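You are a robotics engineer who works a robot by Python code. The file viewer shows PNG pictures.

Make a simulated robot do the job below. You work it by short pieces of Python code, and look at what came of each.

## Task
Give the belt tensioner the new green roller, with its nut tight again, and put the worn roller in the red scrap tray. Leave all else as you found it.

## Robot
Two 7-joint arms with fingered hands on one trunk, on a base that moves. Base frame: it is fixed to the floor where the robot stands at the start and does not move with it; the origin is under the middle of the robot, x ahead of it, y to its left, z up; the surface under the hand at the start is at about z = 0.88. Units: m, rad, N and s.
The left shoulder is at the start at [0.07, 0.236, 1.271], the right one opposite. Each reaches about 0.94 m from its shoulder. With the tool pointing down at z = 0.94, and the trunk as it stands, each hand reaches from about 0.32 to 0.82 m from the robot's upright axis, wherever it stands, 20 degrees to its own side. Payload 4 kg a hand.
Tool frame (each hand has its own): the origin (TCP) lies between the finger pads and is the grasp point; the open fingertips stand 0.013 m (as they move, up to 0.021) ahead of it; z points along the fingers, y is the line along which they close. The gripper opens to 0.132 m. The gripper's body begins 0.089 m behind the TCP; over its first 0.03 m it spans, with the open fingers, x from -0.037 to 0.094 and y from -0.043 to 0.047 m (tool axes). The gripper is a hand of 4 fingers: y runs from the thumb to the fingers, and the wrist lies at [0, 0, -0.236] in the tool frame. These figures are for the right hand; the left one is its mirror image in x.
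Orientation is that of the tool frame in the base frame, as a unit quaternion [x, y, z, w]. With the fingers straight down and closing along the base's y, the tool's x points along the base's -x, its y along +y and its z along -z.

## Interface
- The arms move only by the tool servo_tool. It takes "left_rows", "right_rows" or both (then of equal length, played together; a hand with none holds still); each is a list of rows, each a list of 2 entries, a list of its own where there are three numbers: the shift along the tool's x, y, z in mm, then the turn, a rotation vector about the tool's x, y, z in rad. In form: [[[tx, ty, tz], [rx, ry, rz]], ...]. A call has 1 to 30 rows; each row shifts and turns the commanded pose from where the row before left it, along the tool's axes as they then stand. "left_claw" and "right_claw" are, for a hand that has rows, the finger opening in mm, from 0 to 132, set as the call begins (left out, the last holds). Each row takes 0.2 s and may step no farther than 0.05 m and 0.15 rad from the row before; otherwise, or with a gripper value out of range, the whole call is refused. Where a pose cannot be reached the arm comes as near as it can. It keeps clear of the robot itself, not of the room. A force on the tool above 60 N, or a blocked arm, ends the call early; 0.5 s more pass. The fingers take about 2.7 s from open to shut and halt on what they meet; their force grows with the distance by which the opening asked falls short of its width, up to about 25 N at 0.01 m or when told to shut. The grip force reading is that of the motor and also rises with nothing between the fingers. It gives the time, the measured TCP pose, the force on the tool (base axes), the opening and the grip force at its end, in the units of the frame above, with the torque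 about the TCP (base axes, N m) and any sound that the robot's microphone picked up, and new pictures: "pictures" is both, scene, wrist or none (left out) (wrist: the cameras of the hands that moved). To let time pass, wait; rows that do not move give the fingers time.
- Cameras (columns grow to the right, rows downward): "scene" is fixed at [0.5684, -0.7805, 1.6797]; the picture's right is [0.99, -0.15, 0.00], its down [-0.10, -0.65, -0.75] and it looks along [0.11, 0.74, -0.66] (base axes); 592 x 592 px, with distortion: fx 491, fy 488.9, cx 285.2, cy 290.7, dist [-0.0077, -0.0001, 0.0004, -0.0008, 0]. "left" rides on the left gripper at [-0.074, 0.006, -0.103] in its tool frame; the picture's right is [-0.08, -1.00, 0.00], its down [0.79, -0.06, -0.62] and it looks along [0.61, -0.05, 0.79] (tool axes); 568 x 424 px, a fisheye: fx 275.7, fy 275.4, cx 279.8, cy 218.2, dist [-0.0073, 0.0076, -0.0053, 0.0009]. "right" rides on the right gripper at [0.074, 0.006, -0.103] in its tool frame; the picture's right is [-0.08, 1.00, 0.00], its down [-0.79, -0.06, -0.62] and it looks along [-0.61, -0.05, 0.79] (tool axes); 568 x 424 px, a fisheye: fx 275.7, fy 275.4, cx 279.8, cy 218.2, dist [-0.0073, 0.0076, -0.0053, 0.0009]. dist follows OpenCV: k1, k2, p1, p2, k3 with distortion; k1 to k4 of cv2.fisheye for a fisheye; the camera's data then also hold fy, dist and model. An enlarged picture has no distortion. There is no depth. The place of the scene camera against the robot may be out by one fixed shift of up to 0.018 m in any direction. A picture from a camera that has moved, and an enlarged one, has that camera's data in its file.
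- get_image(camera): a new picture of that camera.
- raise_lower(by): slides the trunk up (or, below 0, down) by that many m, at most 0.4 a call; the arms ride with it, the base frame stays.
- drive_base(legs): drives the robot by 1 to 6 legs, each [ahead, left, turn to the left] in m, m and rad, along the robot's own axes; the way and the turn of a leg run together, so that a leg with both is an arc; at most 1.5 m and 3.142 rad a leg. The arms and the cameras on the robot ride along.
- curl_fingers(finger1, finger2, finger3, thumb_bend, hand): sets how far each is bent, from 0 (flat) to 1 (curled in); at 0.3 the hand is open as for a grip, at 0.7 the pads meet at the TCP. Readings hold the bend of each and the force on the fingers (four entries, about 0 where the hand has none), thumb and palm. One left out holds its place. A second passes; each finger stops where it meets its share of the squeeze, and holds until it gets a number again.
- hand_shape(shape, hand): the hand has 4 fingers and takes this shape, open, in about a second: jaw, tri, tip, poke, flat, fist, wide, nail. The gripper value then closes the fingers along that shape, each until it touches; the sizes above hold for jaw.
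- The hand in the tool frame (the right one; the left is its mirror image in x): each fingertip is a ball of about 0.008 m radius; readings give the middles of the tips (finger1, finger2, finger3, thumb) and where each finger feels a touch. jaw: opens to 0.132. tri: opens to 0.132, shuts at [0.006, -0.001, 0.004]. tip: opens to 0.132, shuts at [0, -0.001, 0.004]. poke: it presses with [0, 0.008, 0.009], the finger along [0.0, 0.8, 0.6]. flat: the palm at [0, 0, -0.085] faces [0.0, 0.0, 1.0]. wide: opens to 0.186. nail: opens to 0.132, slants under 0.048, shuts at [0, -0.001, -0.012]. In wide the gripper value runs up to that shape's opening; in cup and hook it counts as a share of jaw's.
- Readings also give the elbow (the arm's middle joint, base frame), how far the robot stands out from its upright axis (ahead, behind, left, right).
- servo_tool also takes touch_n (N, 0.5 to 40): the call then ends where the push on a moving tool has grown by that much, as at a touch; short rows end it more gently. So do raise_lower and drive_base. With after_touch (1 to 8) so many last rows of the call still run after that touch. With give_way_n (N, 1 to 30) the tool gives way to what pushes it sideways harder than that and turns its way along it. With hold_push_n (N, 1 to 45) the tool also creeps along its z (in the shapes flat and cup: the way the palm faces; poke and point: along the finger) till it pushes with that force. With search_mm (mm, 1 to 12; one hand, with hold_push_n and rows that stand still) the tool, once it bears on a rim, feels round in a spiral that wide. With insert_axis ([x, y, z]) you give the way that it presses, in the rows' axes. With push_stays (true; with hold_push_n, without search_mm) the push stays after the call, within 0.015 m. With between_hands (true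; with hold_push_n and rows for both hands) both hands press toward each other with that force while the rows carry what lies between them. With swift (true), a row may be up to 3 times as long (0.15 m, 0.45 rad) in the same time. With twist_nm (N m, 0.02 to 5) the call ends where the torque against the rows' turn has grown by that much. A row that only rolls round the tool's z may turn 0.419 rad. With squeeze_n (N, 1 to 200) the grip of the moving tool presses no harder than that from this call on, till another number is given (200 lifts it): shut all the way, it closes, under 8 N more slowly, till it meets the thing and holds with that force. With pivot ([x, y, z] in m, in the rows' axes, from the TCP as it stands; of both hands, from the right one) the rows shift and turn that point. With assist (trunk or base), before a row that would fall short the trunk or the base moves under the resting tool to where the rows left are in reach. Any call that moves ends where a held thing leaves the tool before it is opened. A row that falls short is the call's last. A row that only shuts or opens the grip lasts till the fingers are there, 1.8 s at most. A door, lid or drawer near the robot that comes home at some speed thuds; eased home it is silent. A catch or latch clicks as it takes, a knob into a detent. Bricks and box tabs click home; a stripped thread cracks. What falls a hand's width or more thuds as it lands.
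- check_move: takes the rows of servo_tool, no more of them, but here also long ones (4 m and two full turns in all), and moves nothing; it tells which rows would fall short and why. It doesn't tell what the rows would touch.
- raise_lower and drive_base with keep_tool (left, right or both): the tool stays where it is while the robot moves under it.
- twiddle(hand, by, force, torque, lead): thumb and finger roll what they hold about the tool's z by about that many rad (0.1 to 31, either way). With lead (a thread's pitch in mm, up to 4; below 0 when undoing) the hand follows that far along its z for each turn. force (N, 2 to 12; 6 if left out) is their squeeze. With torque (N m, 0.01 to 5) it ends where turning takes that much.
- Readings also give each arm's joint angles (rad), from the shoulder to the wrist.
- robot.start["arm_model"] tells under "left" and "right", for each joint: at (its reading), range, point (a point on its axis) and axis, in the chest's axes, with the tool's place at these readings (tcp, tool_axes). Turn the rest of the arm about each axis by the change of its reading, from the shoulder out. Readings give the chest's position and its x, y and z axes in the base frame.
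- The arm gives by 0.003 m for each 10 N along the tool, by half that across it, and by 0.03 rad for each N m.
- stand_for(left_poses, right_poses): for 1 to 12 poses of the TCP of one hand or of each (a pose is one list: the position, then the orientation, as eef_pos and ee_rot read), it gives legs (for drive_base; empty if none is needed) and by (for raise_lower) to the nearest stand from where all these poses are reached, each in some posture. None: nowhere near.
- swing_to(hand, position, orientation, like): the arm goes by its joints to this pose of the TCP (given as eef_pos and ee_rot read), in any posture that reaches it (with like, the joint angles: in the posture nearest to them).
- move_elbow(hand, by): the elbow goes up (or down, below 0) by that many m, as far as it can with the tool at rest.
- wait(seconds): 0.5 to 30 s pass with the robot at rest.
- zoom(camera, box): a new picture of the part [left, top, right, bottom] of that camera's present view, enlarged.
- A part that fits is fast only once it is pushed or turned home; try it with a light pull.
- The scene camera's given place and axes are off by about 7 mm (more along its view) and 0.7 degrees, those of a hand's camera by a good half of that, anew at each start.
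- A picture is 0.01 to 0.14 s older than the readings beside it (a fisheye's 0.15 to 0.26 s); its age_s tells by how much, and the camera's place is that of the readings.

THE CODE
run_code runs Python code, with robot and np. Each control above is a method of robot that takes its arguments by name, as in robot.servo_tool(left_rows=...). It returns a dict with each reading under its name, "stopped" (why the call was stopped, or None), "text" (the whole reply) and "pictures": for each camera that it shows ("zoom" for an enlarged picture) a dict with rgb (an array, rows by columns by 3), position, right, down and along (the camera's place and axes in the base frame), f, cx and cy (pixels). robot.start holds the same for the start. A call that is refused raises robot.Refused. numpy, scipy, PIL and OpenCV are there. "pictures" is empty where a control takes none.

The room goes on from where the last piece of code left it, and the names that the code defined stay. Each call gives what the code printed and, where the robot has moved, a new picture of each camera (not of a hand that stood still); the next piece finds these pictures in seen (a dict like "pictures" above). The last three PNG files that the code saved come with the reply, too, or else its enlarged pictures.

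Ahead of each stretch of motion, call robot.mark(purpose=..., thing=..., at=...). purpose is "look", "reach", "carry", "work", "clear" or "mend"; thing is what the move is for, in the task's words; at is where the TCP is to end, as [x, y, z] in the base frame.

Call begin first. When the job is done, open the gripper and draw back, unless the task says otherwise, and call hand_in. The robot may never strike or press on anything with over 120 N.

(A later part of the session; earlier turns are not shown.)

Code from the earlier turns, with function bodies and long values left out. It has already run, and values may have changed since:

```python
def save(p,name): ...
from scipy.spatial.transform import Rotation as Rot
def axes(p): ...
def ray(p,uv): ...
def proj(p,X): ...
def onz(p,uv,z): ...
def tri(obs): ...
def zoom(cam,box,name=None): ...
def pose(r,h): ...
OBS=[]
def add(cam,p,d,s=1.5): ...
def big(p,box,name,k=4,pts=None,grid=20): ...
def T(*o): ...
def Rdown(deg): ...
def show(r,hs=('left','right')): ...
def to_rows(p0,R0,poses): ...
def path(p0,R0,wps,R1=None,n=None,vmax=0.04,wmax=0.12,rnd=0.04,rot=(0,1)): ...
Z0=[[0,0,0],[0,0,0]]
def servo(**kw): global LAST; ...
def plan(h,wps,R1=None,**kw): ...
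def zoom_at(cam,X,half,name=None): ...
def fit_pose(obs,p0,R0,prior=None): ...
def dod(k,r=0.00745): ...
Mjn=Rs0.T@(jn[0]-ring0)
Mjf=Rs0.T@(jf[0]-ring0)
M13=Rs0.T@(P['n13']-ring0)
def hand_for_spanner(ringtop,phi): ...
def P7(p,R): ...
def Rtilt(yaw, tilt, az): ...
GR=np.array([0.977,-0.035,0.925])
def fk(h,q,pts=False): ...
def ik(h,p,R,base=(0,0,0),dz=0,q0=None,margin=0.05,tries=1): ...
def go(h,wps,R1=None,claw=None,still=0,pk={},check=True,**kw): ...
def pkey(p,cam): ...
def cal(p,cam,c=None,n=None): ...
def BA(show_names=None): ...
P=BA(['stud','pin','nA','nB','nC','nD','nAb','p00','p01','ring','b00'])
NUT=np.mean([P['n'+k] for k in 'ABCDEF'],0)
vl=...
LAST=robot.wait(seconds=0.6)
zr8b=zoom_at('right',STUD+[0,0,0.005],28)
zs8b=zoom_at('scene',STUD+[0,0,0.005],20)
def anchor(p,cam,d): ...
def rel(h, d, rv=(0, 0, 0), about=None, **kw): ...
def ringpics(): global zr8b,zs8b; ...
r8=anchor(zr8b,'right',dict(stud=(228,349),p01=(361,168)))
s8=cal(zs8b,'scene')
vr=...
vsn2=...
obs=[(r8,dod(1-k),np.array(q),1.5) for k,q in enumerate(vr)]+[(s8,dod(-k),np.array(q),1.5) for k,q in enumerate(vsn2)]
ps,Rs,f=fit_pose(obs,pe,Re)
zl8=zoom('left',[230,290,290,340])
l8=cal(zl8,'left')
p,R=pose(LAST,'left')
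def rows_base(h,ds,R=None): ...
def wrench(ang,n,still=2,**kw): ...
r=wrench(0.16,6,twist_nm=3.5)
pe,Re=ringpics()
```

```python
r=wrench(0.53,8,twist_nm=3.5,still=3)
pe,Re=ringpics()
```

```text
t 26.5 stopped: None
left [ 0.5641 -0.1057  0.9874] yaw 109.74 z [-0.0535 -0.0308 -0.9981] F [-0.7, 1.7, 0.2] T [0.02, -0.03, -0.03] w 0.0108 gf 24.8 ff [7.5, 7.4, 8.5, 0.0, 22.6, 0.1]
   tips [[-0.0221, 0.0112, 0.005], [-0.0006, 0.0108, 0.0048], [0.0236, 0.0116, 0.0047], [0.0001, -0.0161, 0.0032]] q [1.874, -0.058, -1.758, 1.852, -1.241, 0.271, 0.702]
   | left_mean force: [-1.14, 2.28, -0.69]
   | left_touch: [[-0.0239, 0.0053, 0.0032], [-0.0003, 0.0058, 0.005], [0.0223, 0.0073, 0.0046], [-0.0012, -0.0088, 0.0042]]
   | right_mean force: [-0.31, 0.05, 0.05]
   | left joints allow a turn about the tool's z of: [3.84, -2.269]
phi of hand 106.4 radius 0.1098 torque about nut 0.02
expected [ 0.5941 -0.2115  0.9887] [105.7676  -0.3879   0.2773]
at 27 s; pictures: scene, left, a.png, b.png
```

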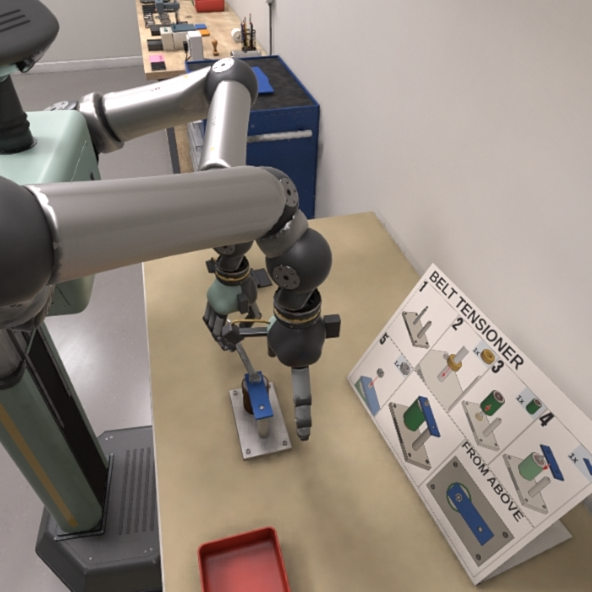

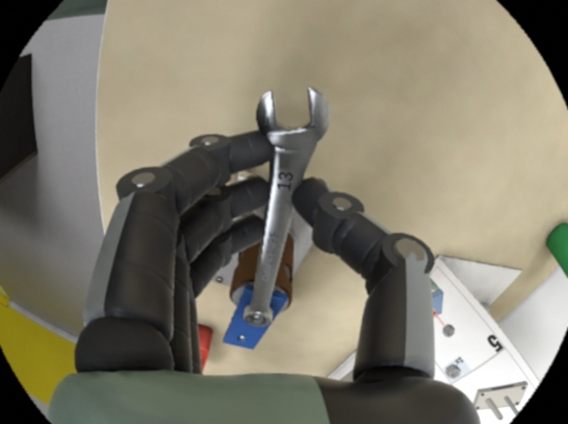

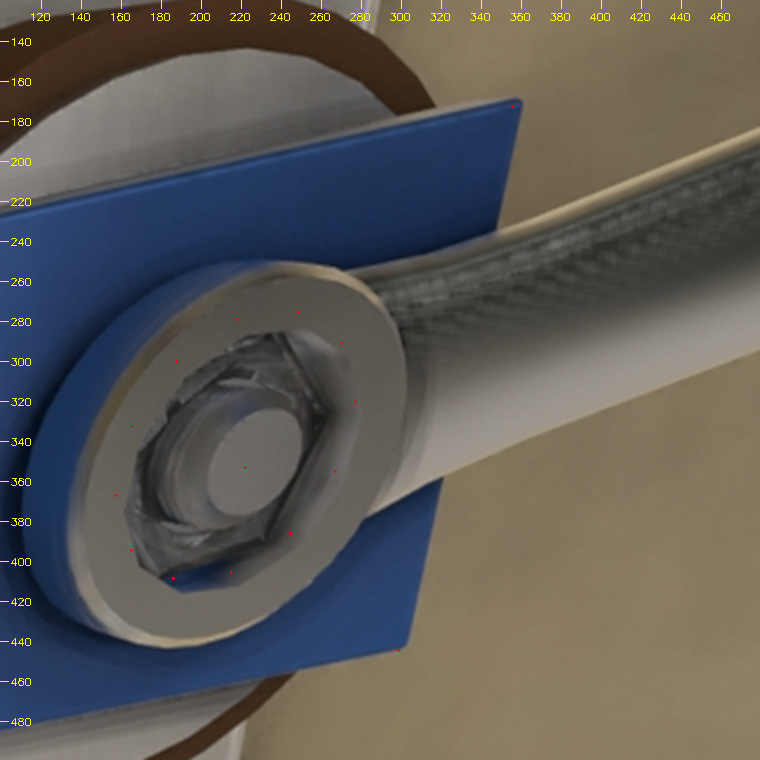

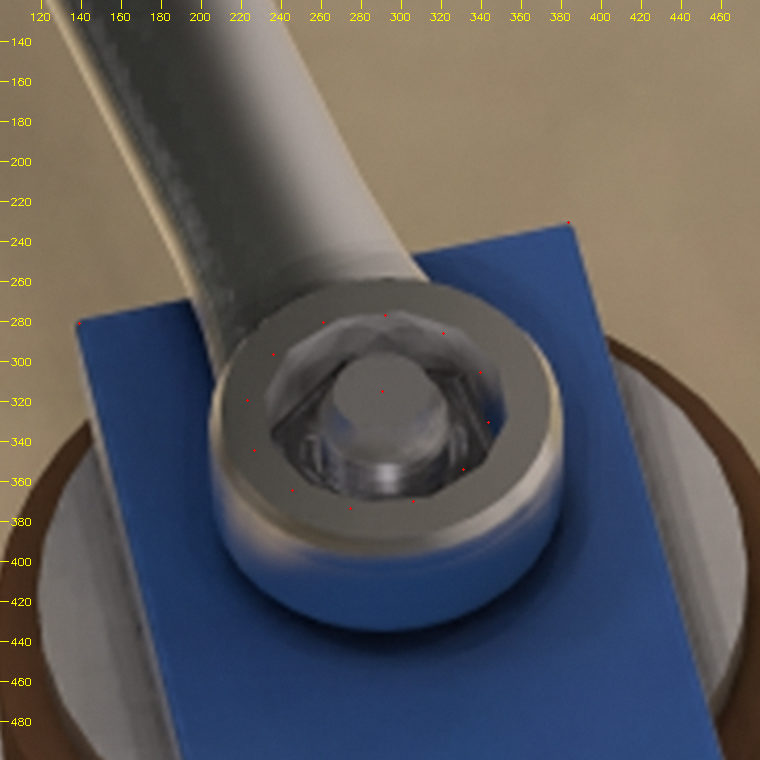

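```python
p,R=pose(LAST,'left'); SEAT=(p.copy(),R.copy())
PARK=np.array([0.55,0.10,1.11]); Rpark=Rot.from_euler('z',3,degrees=True).as_matrix()@R
robot.mark(purpose='clear',thing='spanner',at=PARK.tolist())
up=[(p+[0,0,z],R) for z in (0.002,0.006,0.012)]
poses=up+path(up[-1][0],R,[p+[0,0,0.06],PARK],Rpark,rnd=0.03,rot=(0.2,1))
rows=to_rows(p,R,poses)+[Z0]*2; t=robot.check_move(left_rows=rows)['text']; print(t)
if t.startswith('every'):
    r=servo(left_rows=rows); show(r,('left',))
base=(0.2,0,0)
qa=[2.1,0.4,-2.1,1.9,-1.1,0.3,1.6]
for nm,p_,R_ in [('hover',[0.595,-0.211,1.07],Rdown(0)),('nut',[0.595,-0.211,0.98],Rdown(0)),('nut45',[0.595,-0.211,0.98],Rdown(45)),('plate96',[0.598,-0.24,0.98],Rdown(96)),('plate-84',[0.598,-0.24,0.98],Rdown(-84)),('tray',[0.55,-0.55,0.93],Rdown(0)),('green',GR,Rtilt(-10,28,-10)),('shaft',[0.595,-0.211,0.95],Rtilt(30,28,30)),('shaft',[0.595,-0.211,1.05],Rtilt(30,28,30)),('shaft0',[0.595,-0.211,0.95],Rtilt(0,28,0)),('shaft0',[0.595,-0.211,1.05],Rtilt(0,28,0)),('shaft60',[0.595,-0.211,0.95],Rtilt(60,28,60))]:
    e,q,pts=ik('right',p_,R_,base,q0=qa); print(nm,'err %.3f'%e,np.round(q,2),'elbow',np.round(pts[3],2),'wrist',np.round(pts[5],2))
    if nm=='hover': qh=q
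q0=np.array(LAST['right_joint angles'])
for s in np.linspace(0,1,11):
    a,b,pts=fk('right',q0+(qh-q0)*s,True); c=np.array(LAST['chest position']); print(np.round(a+c,2),np.round(b[:,2],2),'elbow',np.round(pts[3]+c,2))
```

```text
every row is in reach
left fingertips at the last pose, as now bent (base frame): [[0.531, 0.117, 1.104], [0.54, 0.096, 1.104], [0.548, 0.074, 1.105], [0.565, 0.106, 1.105]]
t 28.1 stopped: stopped in row 6 (left hand): the held thing left the tool; the commanded pose is now the measured one
left [ 0.5651 -0.1052  1.0182] yaw 109.74 z [-0.0535 -0.0308 -0.9981] F [1.2, -0.7, -0.3] T [0.01, 0.02, -0.02] w 0.0 gf 7.9 ff [0.1, 0.0, 0.1, 0.0, 0.0, 0.1]
   tips [[-0.0231, 0.0045, 0.0055], [-0.0002, 0.008, 0.0051], [0.0231, 0.005, 0.0046], [-0.0009, -0.008, 0.0032]] q [1.972, -0.051, -1.758, 1.866, -1.201, 0.358, 0.724]
   | left joints allow a turn about the tool's z of: [4.014, -2.269]
   | stopped in row 6 (left hand): the held thing left the tool; the commanded pose is now the measured one
hover err 0.000 [ 2.35  0.79 -2.12  2.31 -1.24  0.42  1.44] elbow [ 0.46 -0.46  1.45] wrist [ 0.59 -0.21  1.31]
nut err 0.000 [ 2.17  0.75 -2.23  2.31 -1.12  0.17  1.45] elbow [ 0.5  -0.45  1.41] wrist [ 0.59 -0.21  1.22]
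nut45 err 0.000 [ 2.2   0.73 -2.28  2.31 -1.08  0.18  0.67] elbow [ 0.5  -0.45  1.42] wrist [ 0.59 -0.21  1.22]
plate96 err 0.000 [ 2.27  0.79 -2.38  2.3  -1.06  0.18 -0.31] elbow [ 0.48 -0.46  1.42] wrist [ 0.6  -0.24  1.22]
plate-84 err 0.000 [ 2.14  0.86 -2.2   2.29 -1.2   0.15  2.81] elbow [ 0.48 -0.48  1.39] wrist [ 0.6  -0.24  1.22]
tray err 0.000 [ 0.89  1.66 -1.04  1.88 -1.42  0.01  0.23] elbow [ 0.27 -0.58  1.29] wrist [ 0.55 -0.55  1.17]
green err 0.000 [ 1.72 -0.18 -2.46  0.8  -0.81  0.23  1.38] elbow [ 0.6  -0.15  1.3 ] wrist [ 0.87 -0.02  1.13]
shaft err 0.020 [ 0.66  1.15 -0.7   2.46 -1.42 -0.4   0.52] elbow [ 0.38 -0.54  1.16] wrist [ 0.53 -0.27  1.16]
shaft err 0.035 [ 1.53  1.22 -1.24  2.46 -1.42  0.03  0.72] elbow [ 0.41 -0.55  1.28] wrist [ 0.55 -0.28  1.27]
shaft0 err 0.032 [ 1.67  0.86 -1.85  2.46 -1.42 -0.49  1.59] elbow [ 0.51 -0.48  1.29] wrist [ 0.53 -0.2   1.16]
shaft0 err 0.046 [ 2.08  0.86 -1.84  2.46 -1.42 -0.01  1.59] elbow [ 0.49 -0.48  1.39] wrist [ 0.55 -0.2   1.27]
shaft60 err 0.000 [ 2.04  1.32 -2.3   2.42 -0.82 -0.1  -0.06] elbow [ 0.37 -0.57  1.3 ] wrist [ 0.54 -0.31  1.16]
[ 0.64 -0.34  1.11] [ 0. -0. -1.] elbow [ 0.39 -0.48  1.5 ]
[ 0.62 -0.39  1.12] [ 0.08  0.08 -0.99] elbow [ 0.32 -0.52  1.48]
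[ 0.6  -0.41  1.11] [ 0.14  0.21 -0.97] elbow [ 0.28 -0.55  1.43]
[ 0.6  -0.39  1.09] [ 0.17  0.35 -0.92] elbow [ 0.26 -0.57  1.37]
[ 0.6  -0.35  1.07] [ 0.17  0.48 -0.86] elbow [ 0.27 -0.58  1.32]
[ 0.61 -0.29  1.06] [ 0.11  0.58 -0.81] elbow [ 0.3  -0.59  1.28]
[ 0.61 -0.23  1.06] [ 0.03  0.61 -0.79] elbow [ 0.35 -0.58  1.26]
[ 0.6  -0.18  1.06] [-0.05  0.57 -0.82] elbow [ 0.41 -0.56  1.28]
[ 0.59 -0.16  1.06] [-0.1   0.44 -0.89] elbow [ 0.45 -0.53  1.32]
[ 0.59 -0.17  1.06] [-0.08  0.24 -0.97] elbow [ 0.47 -0.5   1.38]
[ 0.6  -0.22  1.07] [-0. -0. -1.] elbow [ 0.47 -0.47  1.45]
at 28 s; pictures: scene, left
```

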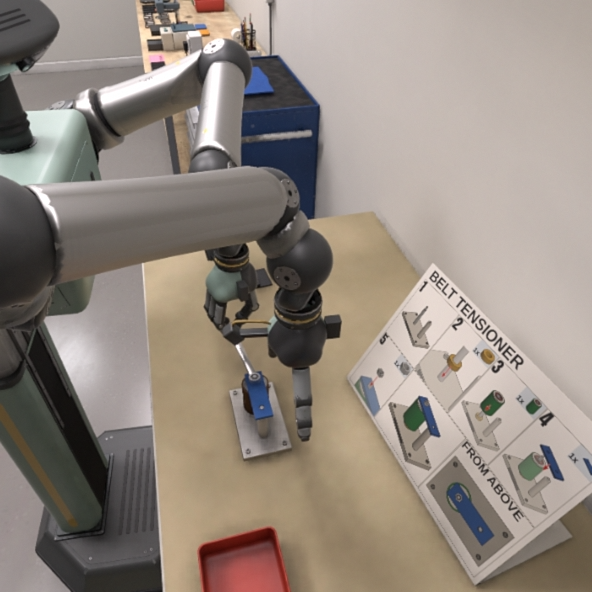

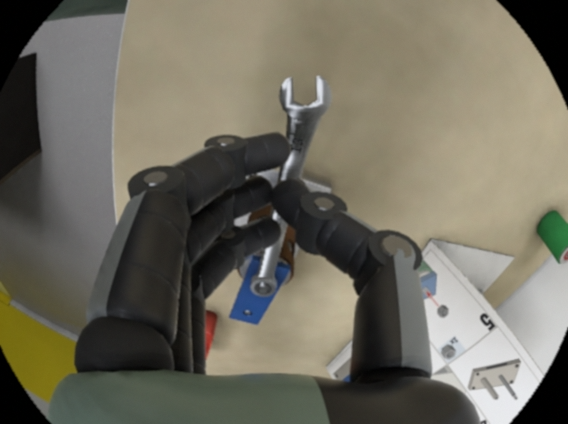

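```python
LAST=robot.wait(seconds=0.6); show(LAST,('left',))
zr8b=zoom('right',[397,35,453,91]); zs8b=zoom('scene',[235,355,275,395]); big(zr8b,[100,120,480,500],'a.png',2); big(zs8b,[100,120,480,500],'b.png',2)
zr9=zoom('right',[400,0,540,120]); big(zr9,[0,100,568,500],'c.png',2)
```

```text
t 28.7 stopped: None
left [ 0.5648 -0.1047  1.0184] yaw 109.75 z [-0.0519 -0.032  -0.9981] F [0.3, 0.6, -0.2] T [0.02, 0.01, 0.0] w 0.0 gf 24.9 ff [0.1, 0.1, 0.0, 0.1, 0.0, 0.1]
   tips [[-0.0232, -0.0068, -0.0003], [0.0007, 0.0119, 0.0058], [0.0234, -0.0073, -0.0008], [0.0002, 0.0008, 0.0002]] q [1.972, -0.051, -1.758, 1.868, -1.201, 0.358, 0.724]
   | left_mean force: [-0.22, 0.06, -0.23]
   | right_mean force: [-0.12, -0.39, 0.21]
at 29 s; pictures: scene, a.png, b.png, c.png
```

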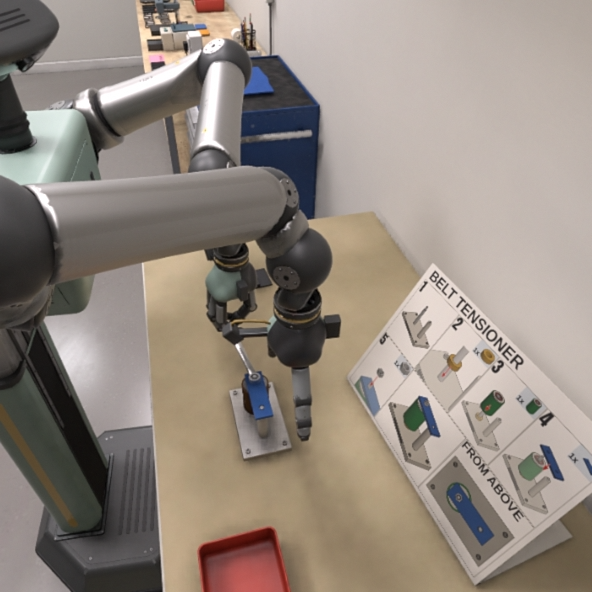

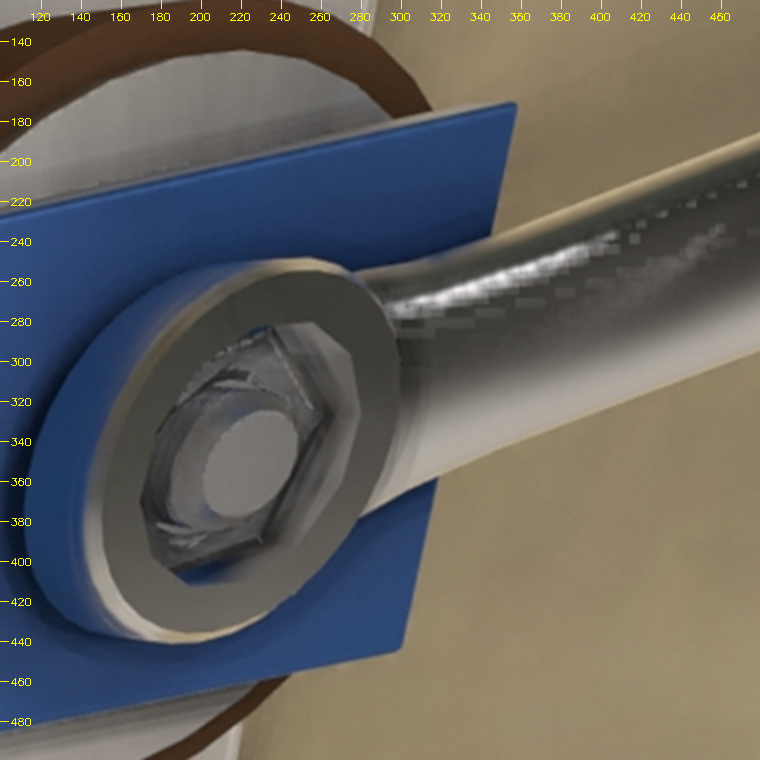

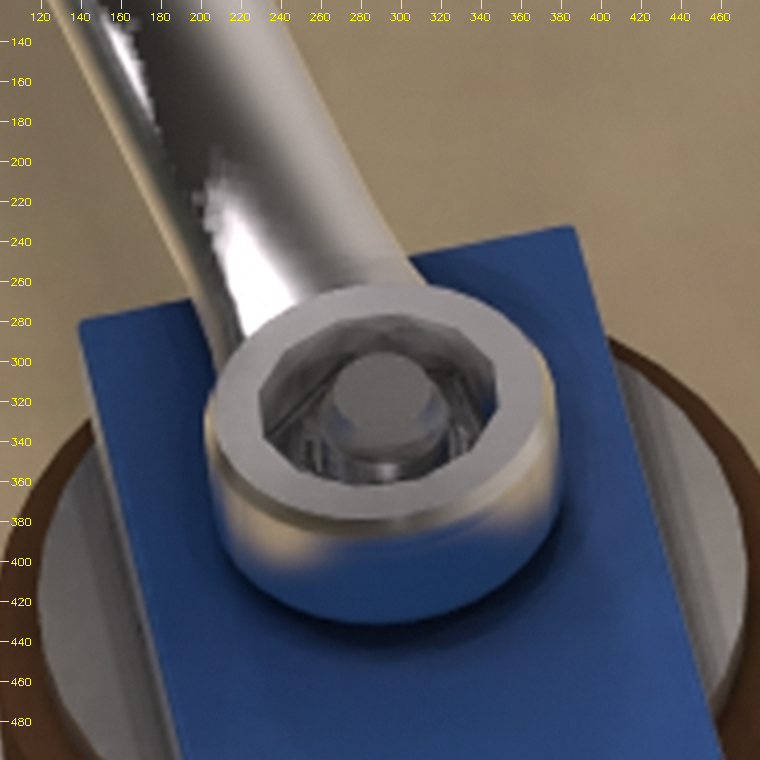

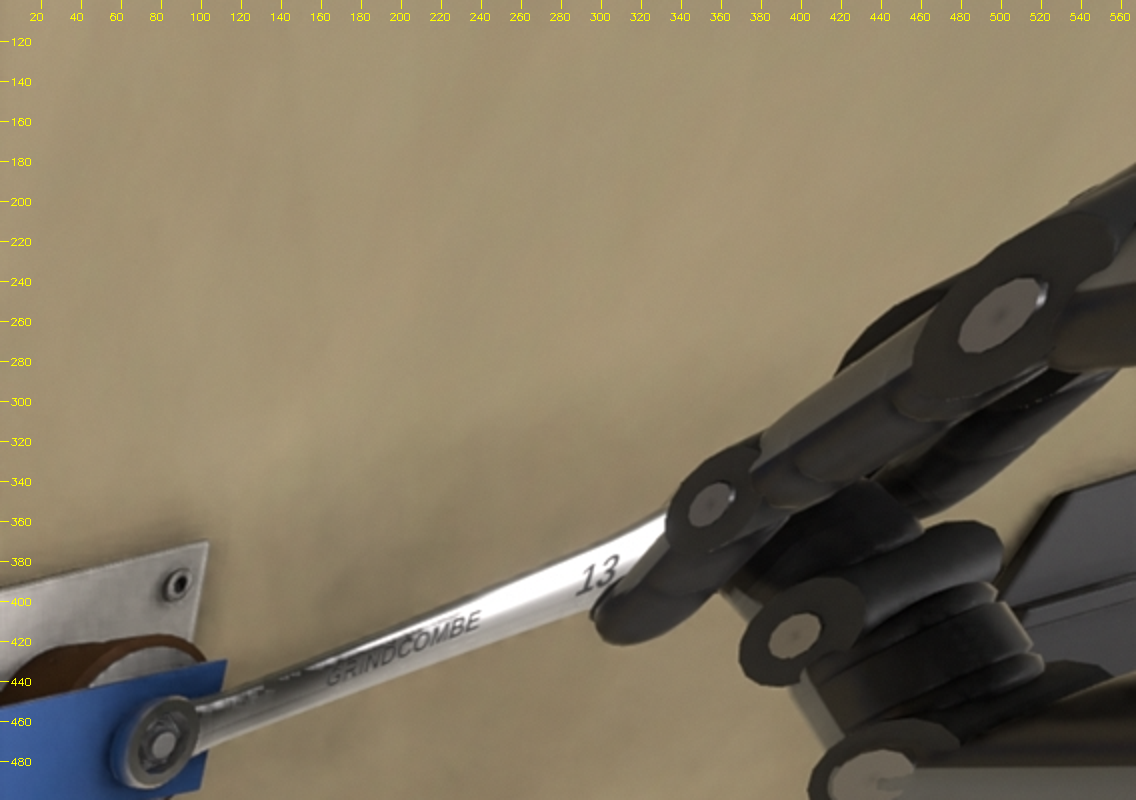

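```python
zs10=zoom('scene',[205,315,285,395]); big(zs10,[100,60,480,560],'a.png',2)
zl10=zoom('left',[225,60,355,310]); big(zl10,[160,0,420,568],'b.png',2)
zl11=zoom('left',[235,260,295,310]); big(zl11,[130,130,430,430],'c.png',3)
```

```text
at 29 s; pictures: a.png, b.png, c.png
```

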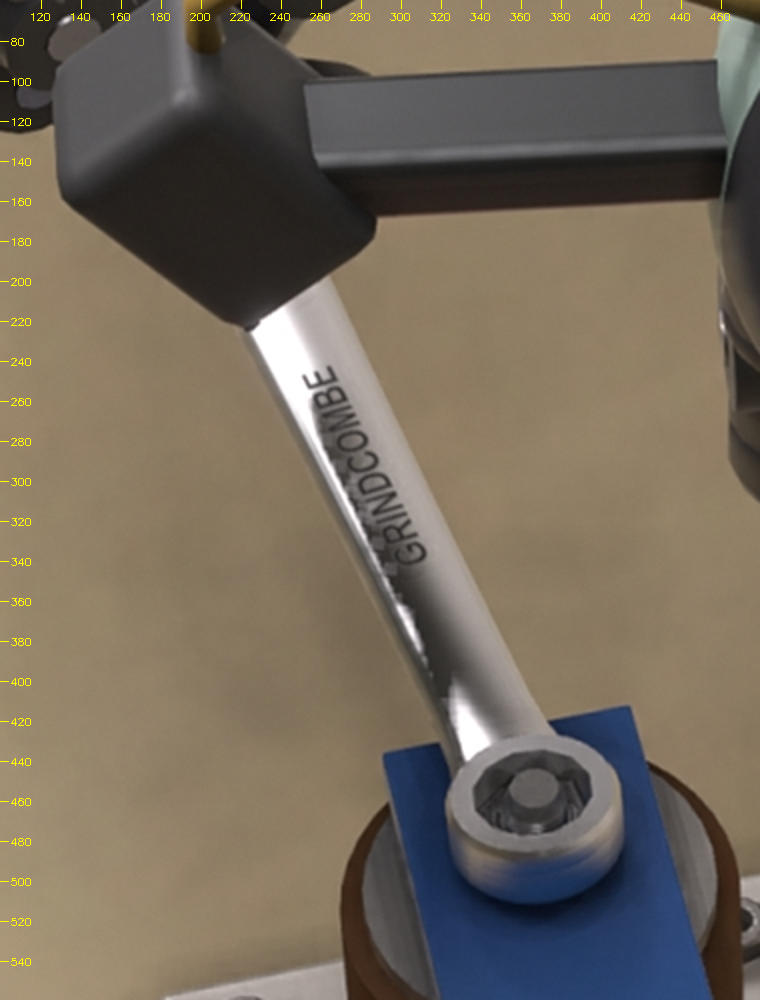

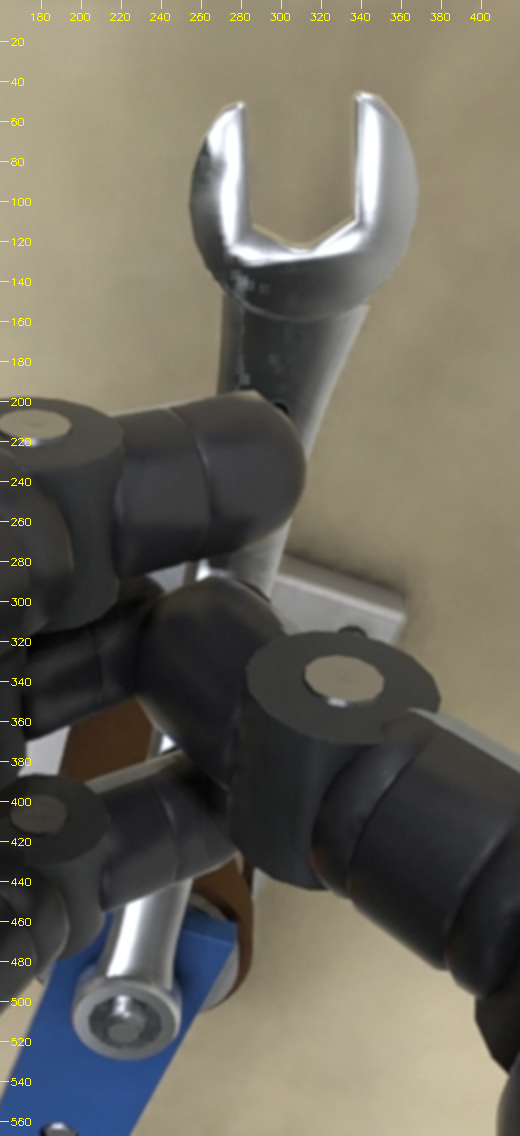

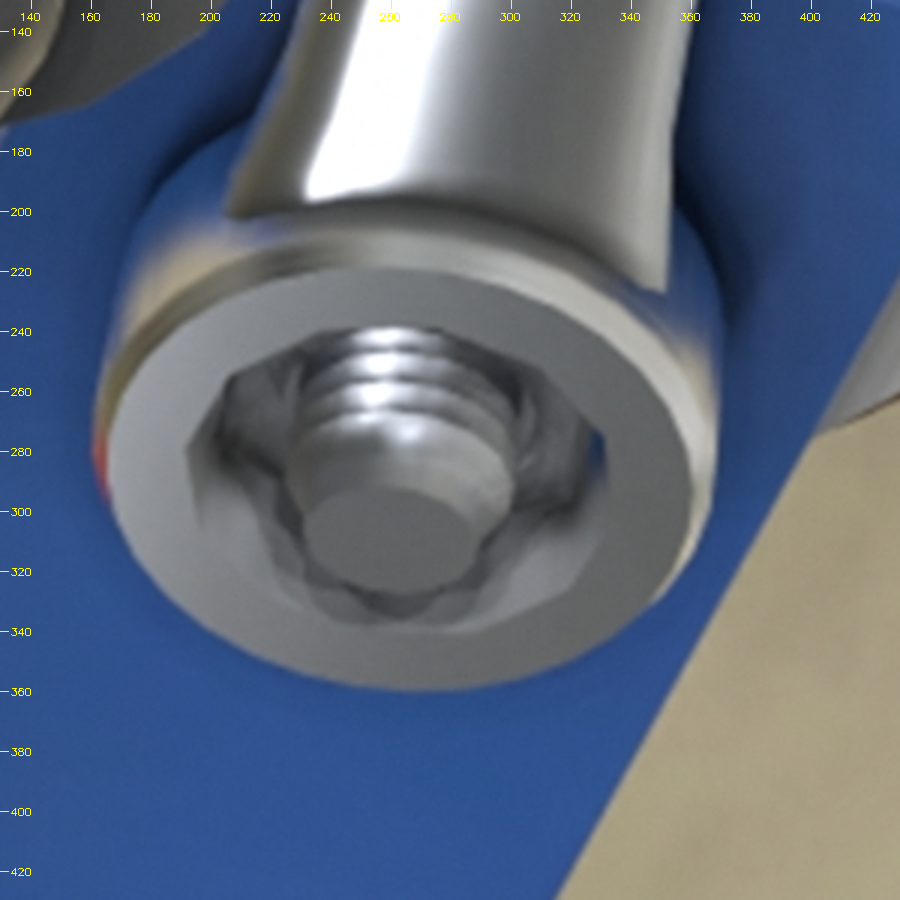

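```python
r8=anchor(zr8b,'right',dict(stud=(225,351),p01=(357,171),p11=(300,445))); r9=cal(zr9,'right',n=np.zeros(6))
r9=anchor(zr9,'right',dict(stud=(81.5,472),p01=(113,430),b01=(90,391)))
s10=cal(zs10,'scene'); s8=cal(zs8b,'scene')
add('left',zl11,dict(stud=(259.5,310)),1.5); add('left',zl10,dict(pin=(189,566),p11=(277,461)),2); add('scene',zs10,dict(stud=(365.5,454)),1)
P=BA(['stud','pin','p11']); NUT=np.mean([P['n'+k] for k in 'ABCDEF'],0); STUD=P['stud'].copy()
r9=anchor(zr9,'right',dict(stud=(81.5,472),p01=(113,430),b01=(90,391))); s10=cal(zs10,'scene'); s8=cal(zs8b,'scene')
l10=cal(zl10,'left'); l11=cal(zl11,'left')
MG=np.array([0.0488,0,-0.002]); ME=np.array([0.0857,0,-0.002])
obs=[(l11,[0,0,0],np.array((262.5,289)),1.5),(s8,[0,0,0],np.array((288.5,319.5)),1.5),(l10,Mjn,np.array((339,47)),2),(l10,Mjf,np.array((280,51)),2),(r9,M13,np.array((300,387)),1.5),(r9,ME,np.array((235,410)),1.5),(r9,MG,np.array((168,437)),1.5),(s10,MG,np.array((305,338)),1.5),(s10,ME,np.array((259,249)),1.5),(r9,[0,0,0],np.array((80,470.5)),1.5)]
ps,Rs,f=fit_pose(obs,np.array([0.595,-0.211,0.9875]),Rot.from_euler('ZYX',[106,5,0],degrees=True).as_matrix(),prior=np.array([1,1,1,.1,.1,.1]))
print(ps,Rot.from_matrix(Rs).as_euler('ZYX',degrees=True),np.round(f,1))
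vsn2=[(281,276),(312,279),(335,292),(347,313),(346,336),(329,353),(296,362),(268,359),(243,347),(229,326),(233,302),(251,285)]
ps2,Rs2,f=fit_pose(obs+[(s8,dod(-k),np.array(q),1.5) for k,q in enumerate(vsn2)],ps,Rs); print(ps2,Rot.from_matrix(Rs2).as_euler('ZYX',degrees=True),np.round(f,1))
```

```text
anchor [ 0.001   0.0009  0.0001 -0.0009  0.0024  0.0018] [-0.7  1.1  0.5  0.3  0.5 -1.2]
anchor [ 0.001   0.0007 -0.0001 -0.0015  0.0014  0.0018] [ 0.5  0.8  0.9 -0.4 -0.4  0.7]
scene [-0.0098 -0.0189 -0.0056 -0.0055  0.0065 -0.0055]
left [ 0.0021  0.0022  0.0005 -0.0016  0.0026 -0.0043]
right [ 0.0004 -0.0007  0.0032 -0.0028 -0.0022  0.0027]
stud [ 0.5949 -0.2107  0.9893] [('s', (-0.1, -0.7)), ('r', (1.4, 1.7)), ('l', (1.1, 1.7)), ('s', (0.2, 0.5)), ('r', (-0.3, 0.1)), ('l', (-0.2, 0.8)), ('r', (-0.3, -0.3)), ('l', (-0.3, -0.5)), ('s', (1.2, -0.4))]
pin [ 0.6011 -0.2702  0.9772] [('s', (-0.0, -0.8)), ('r', (0.1, -0.4)), ('l', (-0.3, 0.9)), ('r', (-0.5, 0.3)), ('l', (0.6, 0.5))]
p11 [ 0.6087 -0.189   0.9765] [('s', (0.1, -1.1)), ('r', (-0.9, -1.2)), ('l', (-2.3, -0.3)), ('r', (-0.1, 0.0)), ('l', (0.6, 9.3))]
rms 1.0099427345997372
anchor [ 0.001   0.0007 -0.0001 -0.0015  0.0014  0.0018] [ 0.5  0.7  0.9 -0.4 -0.4  0.7]
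[ 0.5946 -0.2096  0.9874] [103.2644   7.4271   1.9415] [-0.  -1.  -0.7 -0.6 -1.4  1.7 -0.9  1.6 -0.1  0.2  0.6  1.2 -0.5  0.7 -0.5 -0.8  1.4  0.1  1.6  0.7 -0.   0.  -0.  -0.5  0.2 -0.5]
[ 0.5948 -0.2097  0.9874] [102.8163   7.2274  13.7613] [ 0.7 -0.7  0.1 -0.2  0.4  2.4  1.1  2.3  0.   1.1  0.7  1.8 -0.5  0.9 -0.2 -1.1  2.4 -0.6  1.4  0.9 -7.6  2.3 -7.7  1.7 -4.6  1.1 -1.1 -0.2  1.  -1.7  3.2
 -1.6  7.9 -1.8  5.8 -1.2  3.8 -1.4  1.7 -0.2 -2.1  1.9 -4.8  2. ]
at 29 s; pictures: none, as the robot has not moved
```

```python
Rs=Rot.from_euler('ZYX',[103.3,7.4,0],degrees=True).as_matrix(); C=0.078
Rg=Rs@np.diag([-1.,1,-1]); pg=ps+Rs@[C,0,-0.0045]-Rg@[0,-0.0012,0.004]
p,R=pose(LAST,'left'); print(p,pg)
robot.mark(purpose='mend',thing='spanner',at=pg.tolist())
r=go('left',[pg+[0,0,0.038],pg],Rg,claw=34,still=4,touch_n=2,pk=dict(n=10,rnd=0.02,rot=(0,0.7)))
zr9=zoom('right',[400,0,540,120]); big(zr9,[0,200,568,568],'a.png',2)
zl10=zoom('left',[205,60,375,330]); big(zl10,[110,0,460,568],'b.png',2)
```

```text
[ 0.5648 -0.1047  1.0184] [ 0.5757 -0.1347  0.9769]
t 32.4 stopped: None
left [ 0.5747 -0.1353  0.9769] yaw 103.61 z [ 0.0269 -0.1304 -0.9911] F [0.0, -0.8, 0.2] T [0.01, 0.01, 0.01] w 0.0335 gf 0.0 ff [0.0, 0.1, 0.1, 0.0, 0.1, 0.1]
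   tips [[-0.023, 0.0247, 0.0053], [0.0006, 0.0245, 0.0051], [0.0233, 0.0244, 0.0049], [-0.0004, -0.0263, 0.0039]] q [1.899, -0.082, -1.819, 1.868, -1.101, 0.155, 0.641]
   | left_mean force: [0.07, -0.04, -0.25]
   | right_mean force: [-0.28, -0.21, 0.03]
   | left joints allow a turn about the tool's z of: [3.665, -2.443]
at 32 s; pictures: scene, left, a.png, b.png
```

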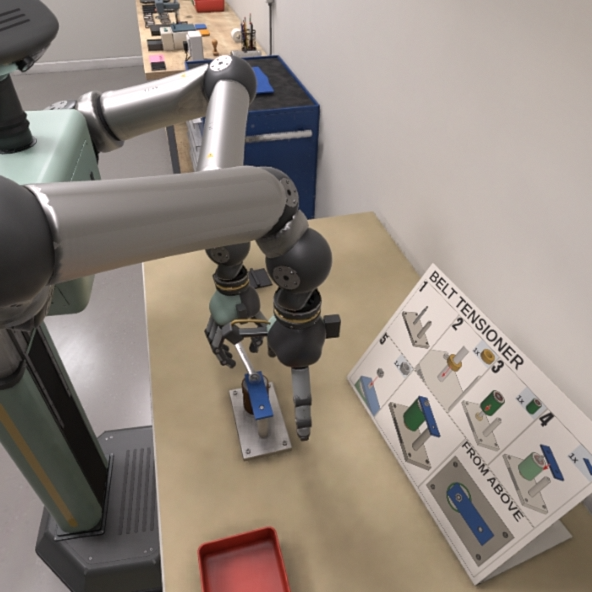

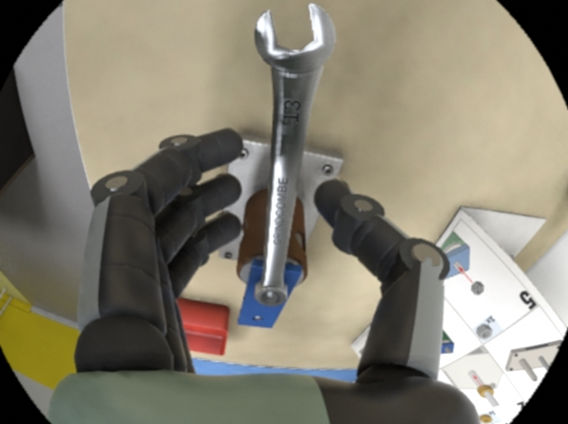

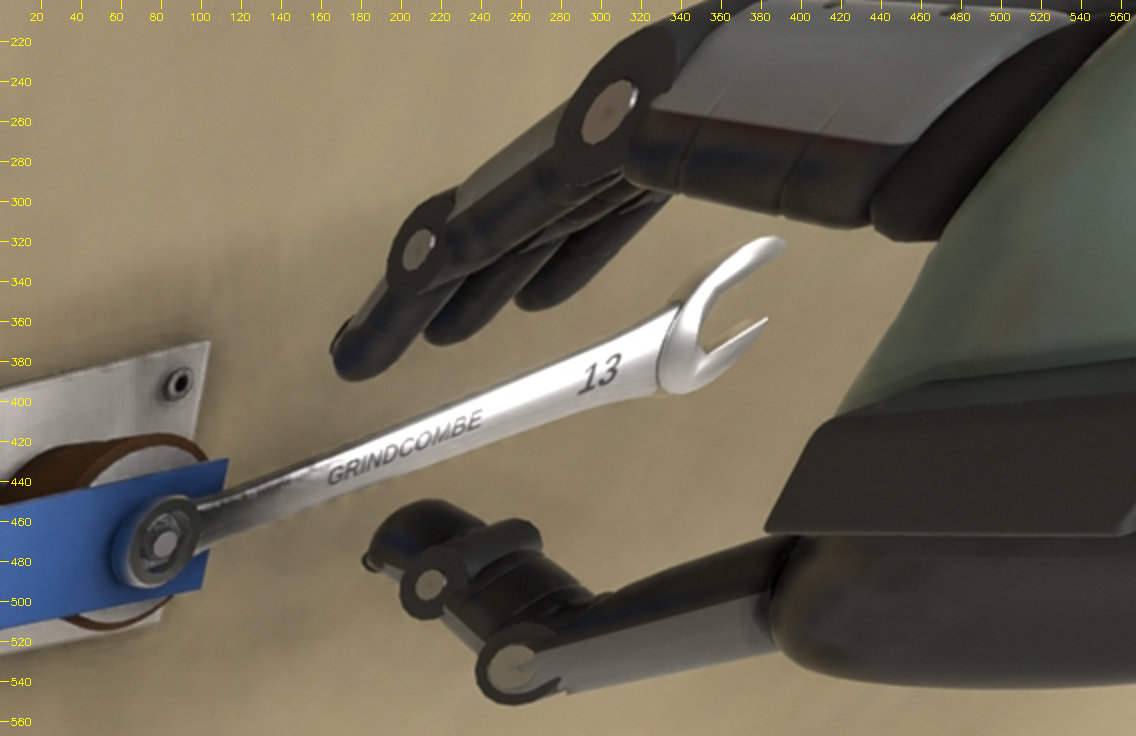

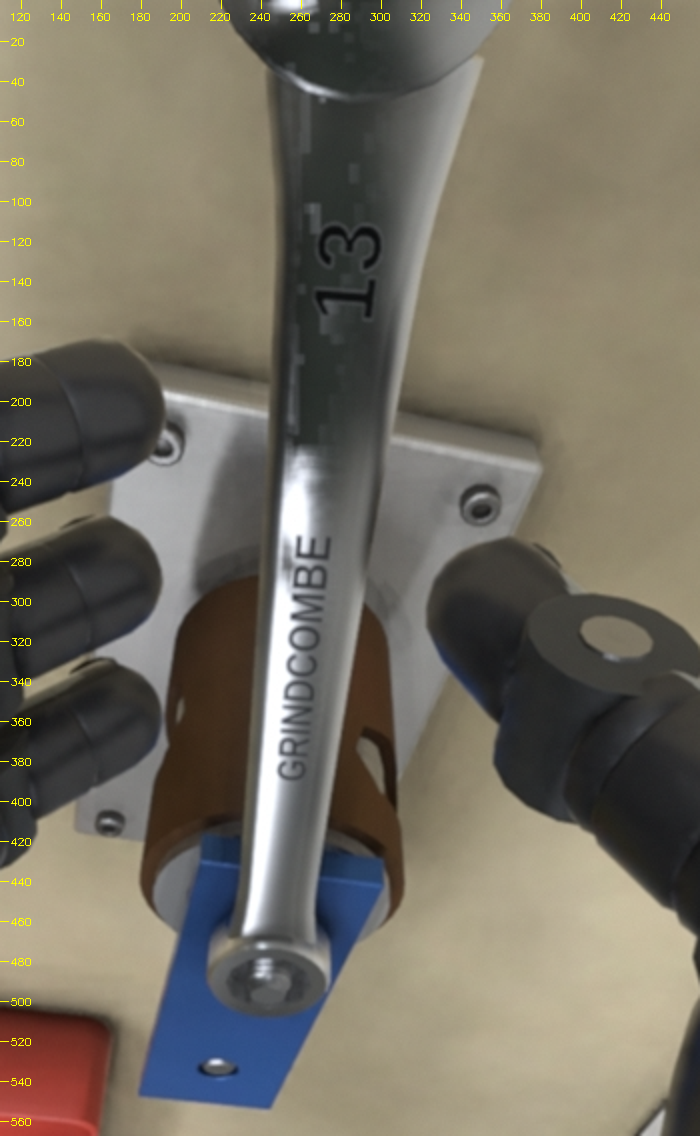

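```python
OBS[:]=[o for o in OBS if not (o[0]=='p11' and o[1]=='left' and abs(o[3][0]-277)<.1)]
l10=cal(zl10,'left'); r9=anchor(zr9,'right',dict(stud=(82.5,471),p01=(114,429),b01=(90,391)))
obs=[(l10,M13,np.array((284,136)),1.5),(l10,ME,np.array((266,274)),1.5),(l10,MG,np.array((256,383)),1.5),(l10,[0,0,0],np.array((244.5,490)),1.5),(r9,M13,np.array((300,386)),1.5),(r9,ME,np.array((236,409)),1.5),(r9,MG,np.array((168,436)),1.5),(r9,[0,0,0],np.array((81,470)),1.5)]
ps,Rs,f=fit_pose(obs,ps,Rs,prior=np.array([1,1,1,.1,.1,.1])); print(ps,Rot.from_matrix(Rs).as_euler('ZYX',degrees=True),np.round(f,1))
p,R=pose(LAST,'left')
for c in (0.055,0.078,0.101): print(R.T@(ps+Rs@[c,0,-0.0045]-p))
```

```text
anchor [ 0.0007  0.001   0.0002 -0.0016  0.0009  0.0018] [ 0.1  1.1  0.5 -0.   0.2  0.1]
[ 0.5943 -0.209   0.9859] [103.2705   7.3549   1.1427] [-0.9 -0.1  1.   0.4 -0.5  0.2 -0.4 -0.7 -0.1 -0.1  0.   1.  -0.3  0.4  1.3  0.  -0.   0.  -0.  -0.   0.2 -0. ]
[ 0.0217 -0.002   0.0055]
[-0.0013 -0.0021  0.0053]
[-0.0243 -0.0023  0.0052]
at 32 s; pictures: none, as the robot has not moved
```

```python
r=servo(left_rows=[[[0,-0.5,0.8],[0,0,0]]]+[Z0]*7,left_claw=0); show(r,('left',))
zl10=zoom('left',[205,60,375,330]); big(zl10,[110,0,460,568],'b.png',2)
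zr9=zoom('right',[400,0,540,120]); big(zr9,[0,200,568,568],'a.png',2)
```

```text
t 35.0 stopped: None
left [ 0.5755 -0.1353  0.9762] yaw 103.62 z [ 0.0257 -0.1319 -0.9909] F [0.4, -0.7, -0.1] T [0.03, 0.05, -0.02] w 0.0091 gf 24.8 ff [6.7, 9.1, 7.3, 0.1, 23.1, 0.0]
   tips [[-0.0225, 0.0125, 0.0047], [-0.0003, 0.0124, 0.0062], [0.0229, 0.0118, 0.005], [-0.0003, -0.013, 0.0026]] q [1.897, -0.082, -1.82, 1.866, -1.1, 0.154, 0.637]
   | left_mean force: [0.11, -0.12, -0.19]
   | left_touch: [[-0.0241, 0.0071, 0.0041], [0.0, 0.0067, 0.0047], [0.0239, 0.0055, 0.0047], [-0.0002, -0.0069, 0.0029]]
   | right_mean force: [0.16, 0.0, 0.11]
   | left joints allow a turn about the tool's z of: [3.665, -2.443]
at 35 s; pictures: scene, left, b.png, a.png
```

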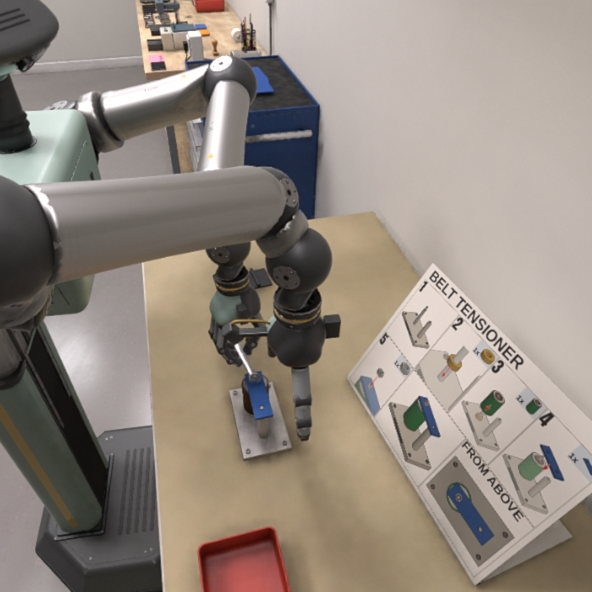

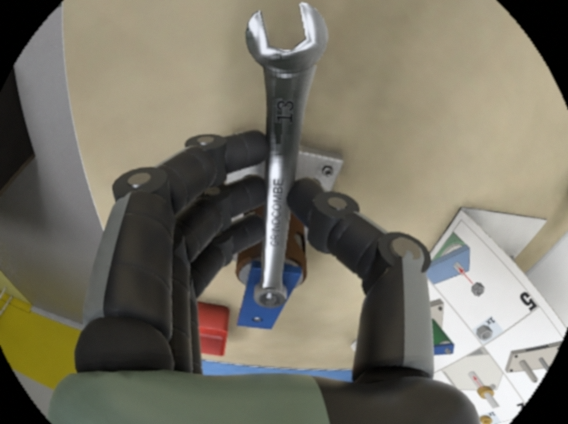

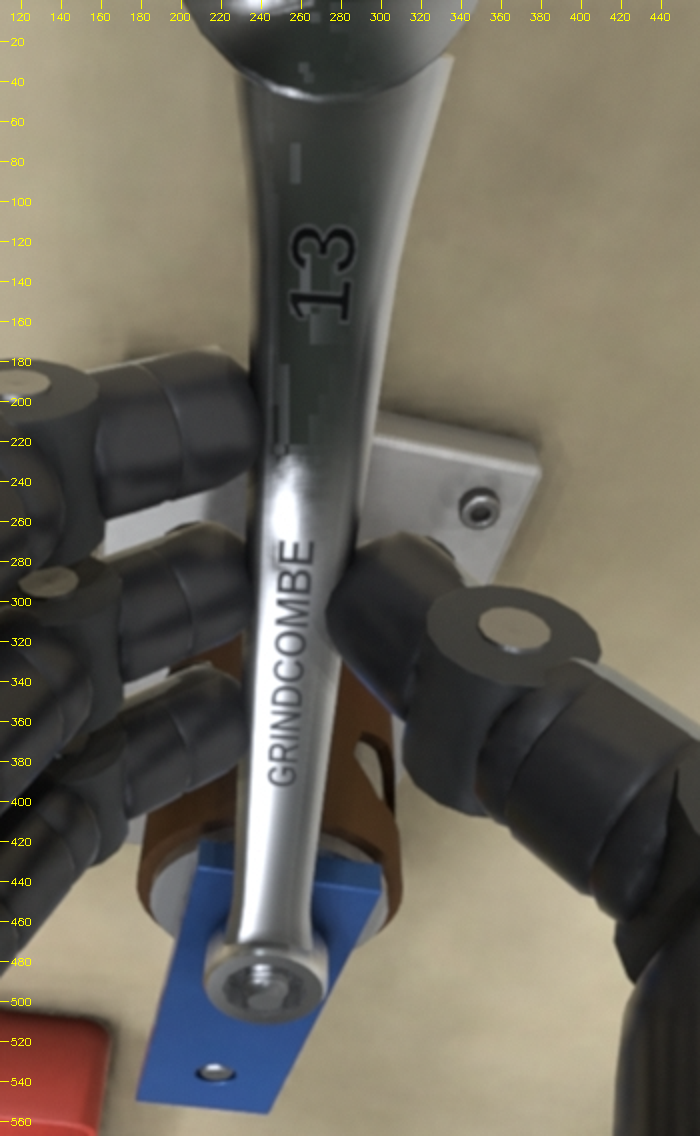

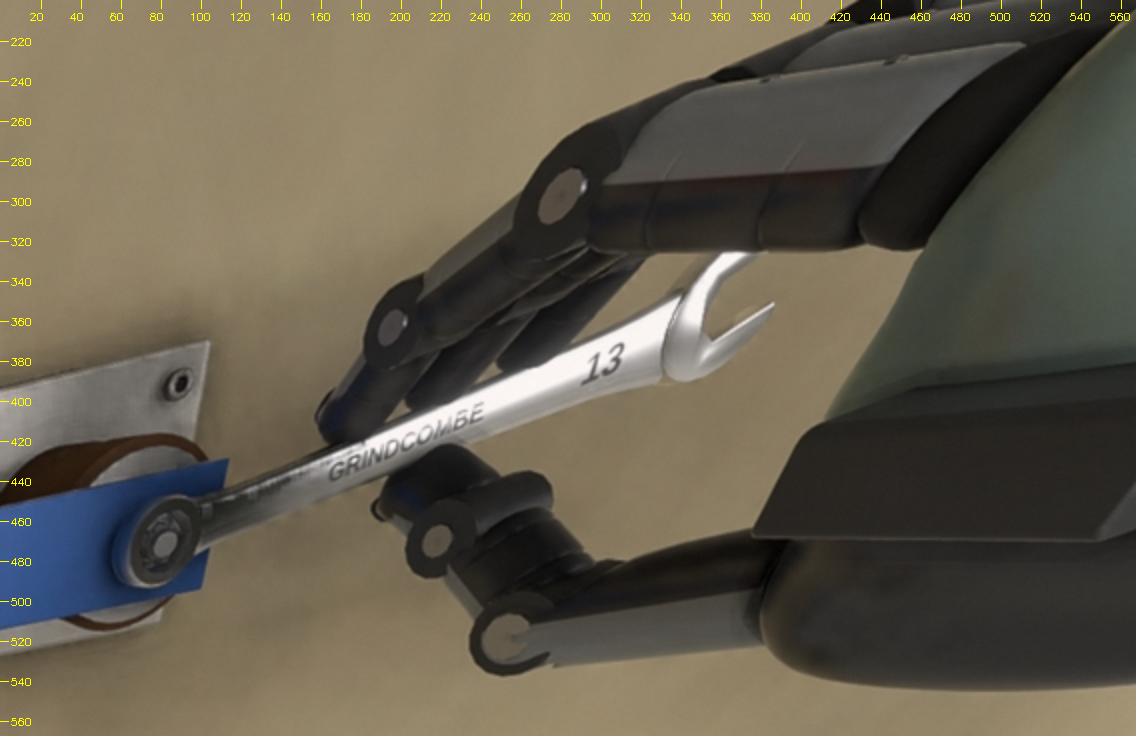

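```python
p,R=pose(LAST,'left'); ys=np.array([-np.sin(np.radians(104.3)),np.cos(np.radians(104.3)),0])
r=rel('left',np.array([0,-0.0003,0.0004]),-ys*np.radians(6.0),about=[NUT[0],NUT[1],0.9815],still=4,pk=dict(n=4))
zl10=zoom('left',[205,60,375,330]); big(zl10,[110,0,460,568],'b.png',2)
zs8b=zoom('scene',[235,355,275,395]); big(zs8b,[100,120,480,500],'a.png',2)
```

```text
t 36.7 stopped: None
left [ 0.5759 -0.135   0.9839] yaw 103.49 z [ 0.0052 -0.0321 -0.9995] F [-0.3, 0.3, -0.5] T [0.01, 0.02, 0.0] w 0.0091 gf 25.7 ff [6.3, 9.1, 7.6, 0.0, 22.6, 0.0]
   tips [[-0.0225, 0.0125, 0.0047], [-0.0003, 0.0124, 0.0062], [0.0229, 0.0118, 0.005], [-0.0003, -0.013, 0.0026]] q [1.93, -0.161, -1.819, 1.77, -1.171, 0.271, 0.613]
   | left_mean force: [-0.04, -0.29, -0.99]
   | left_touch: [[-0.0227, 0.0072, 0.0035], [-0.0003, 0.0071, 0.0053], [0.0228, 0.0059, 0.0047], [0.0, -0.0071, 0.0026]]
   | right_mean force: [0.16, 0.26, -0.08]
   | left joints allow a turn about the tool's z of: [2.793, -2.443]
at 37 s; pictures: scene, left, b.png, a.png
```

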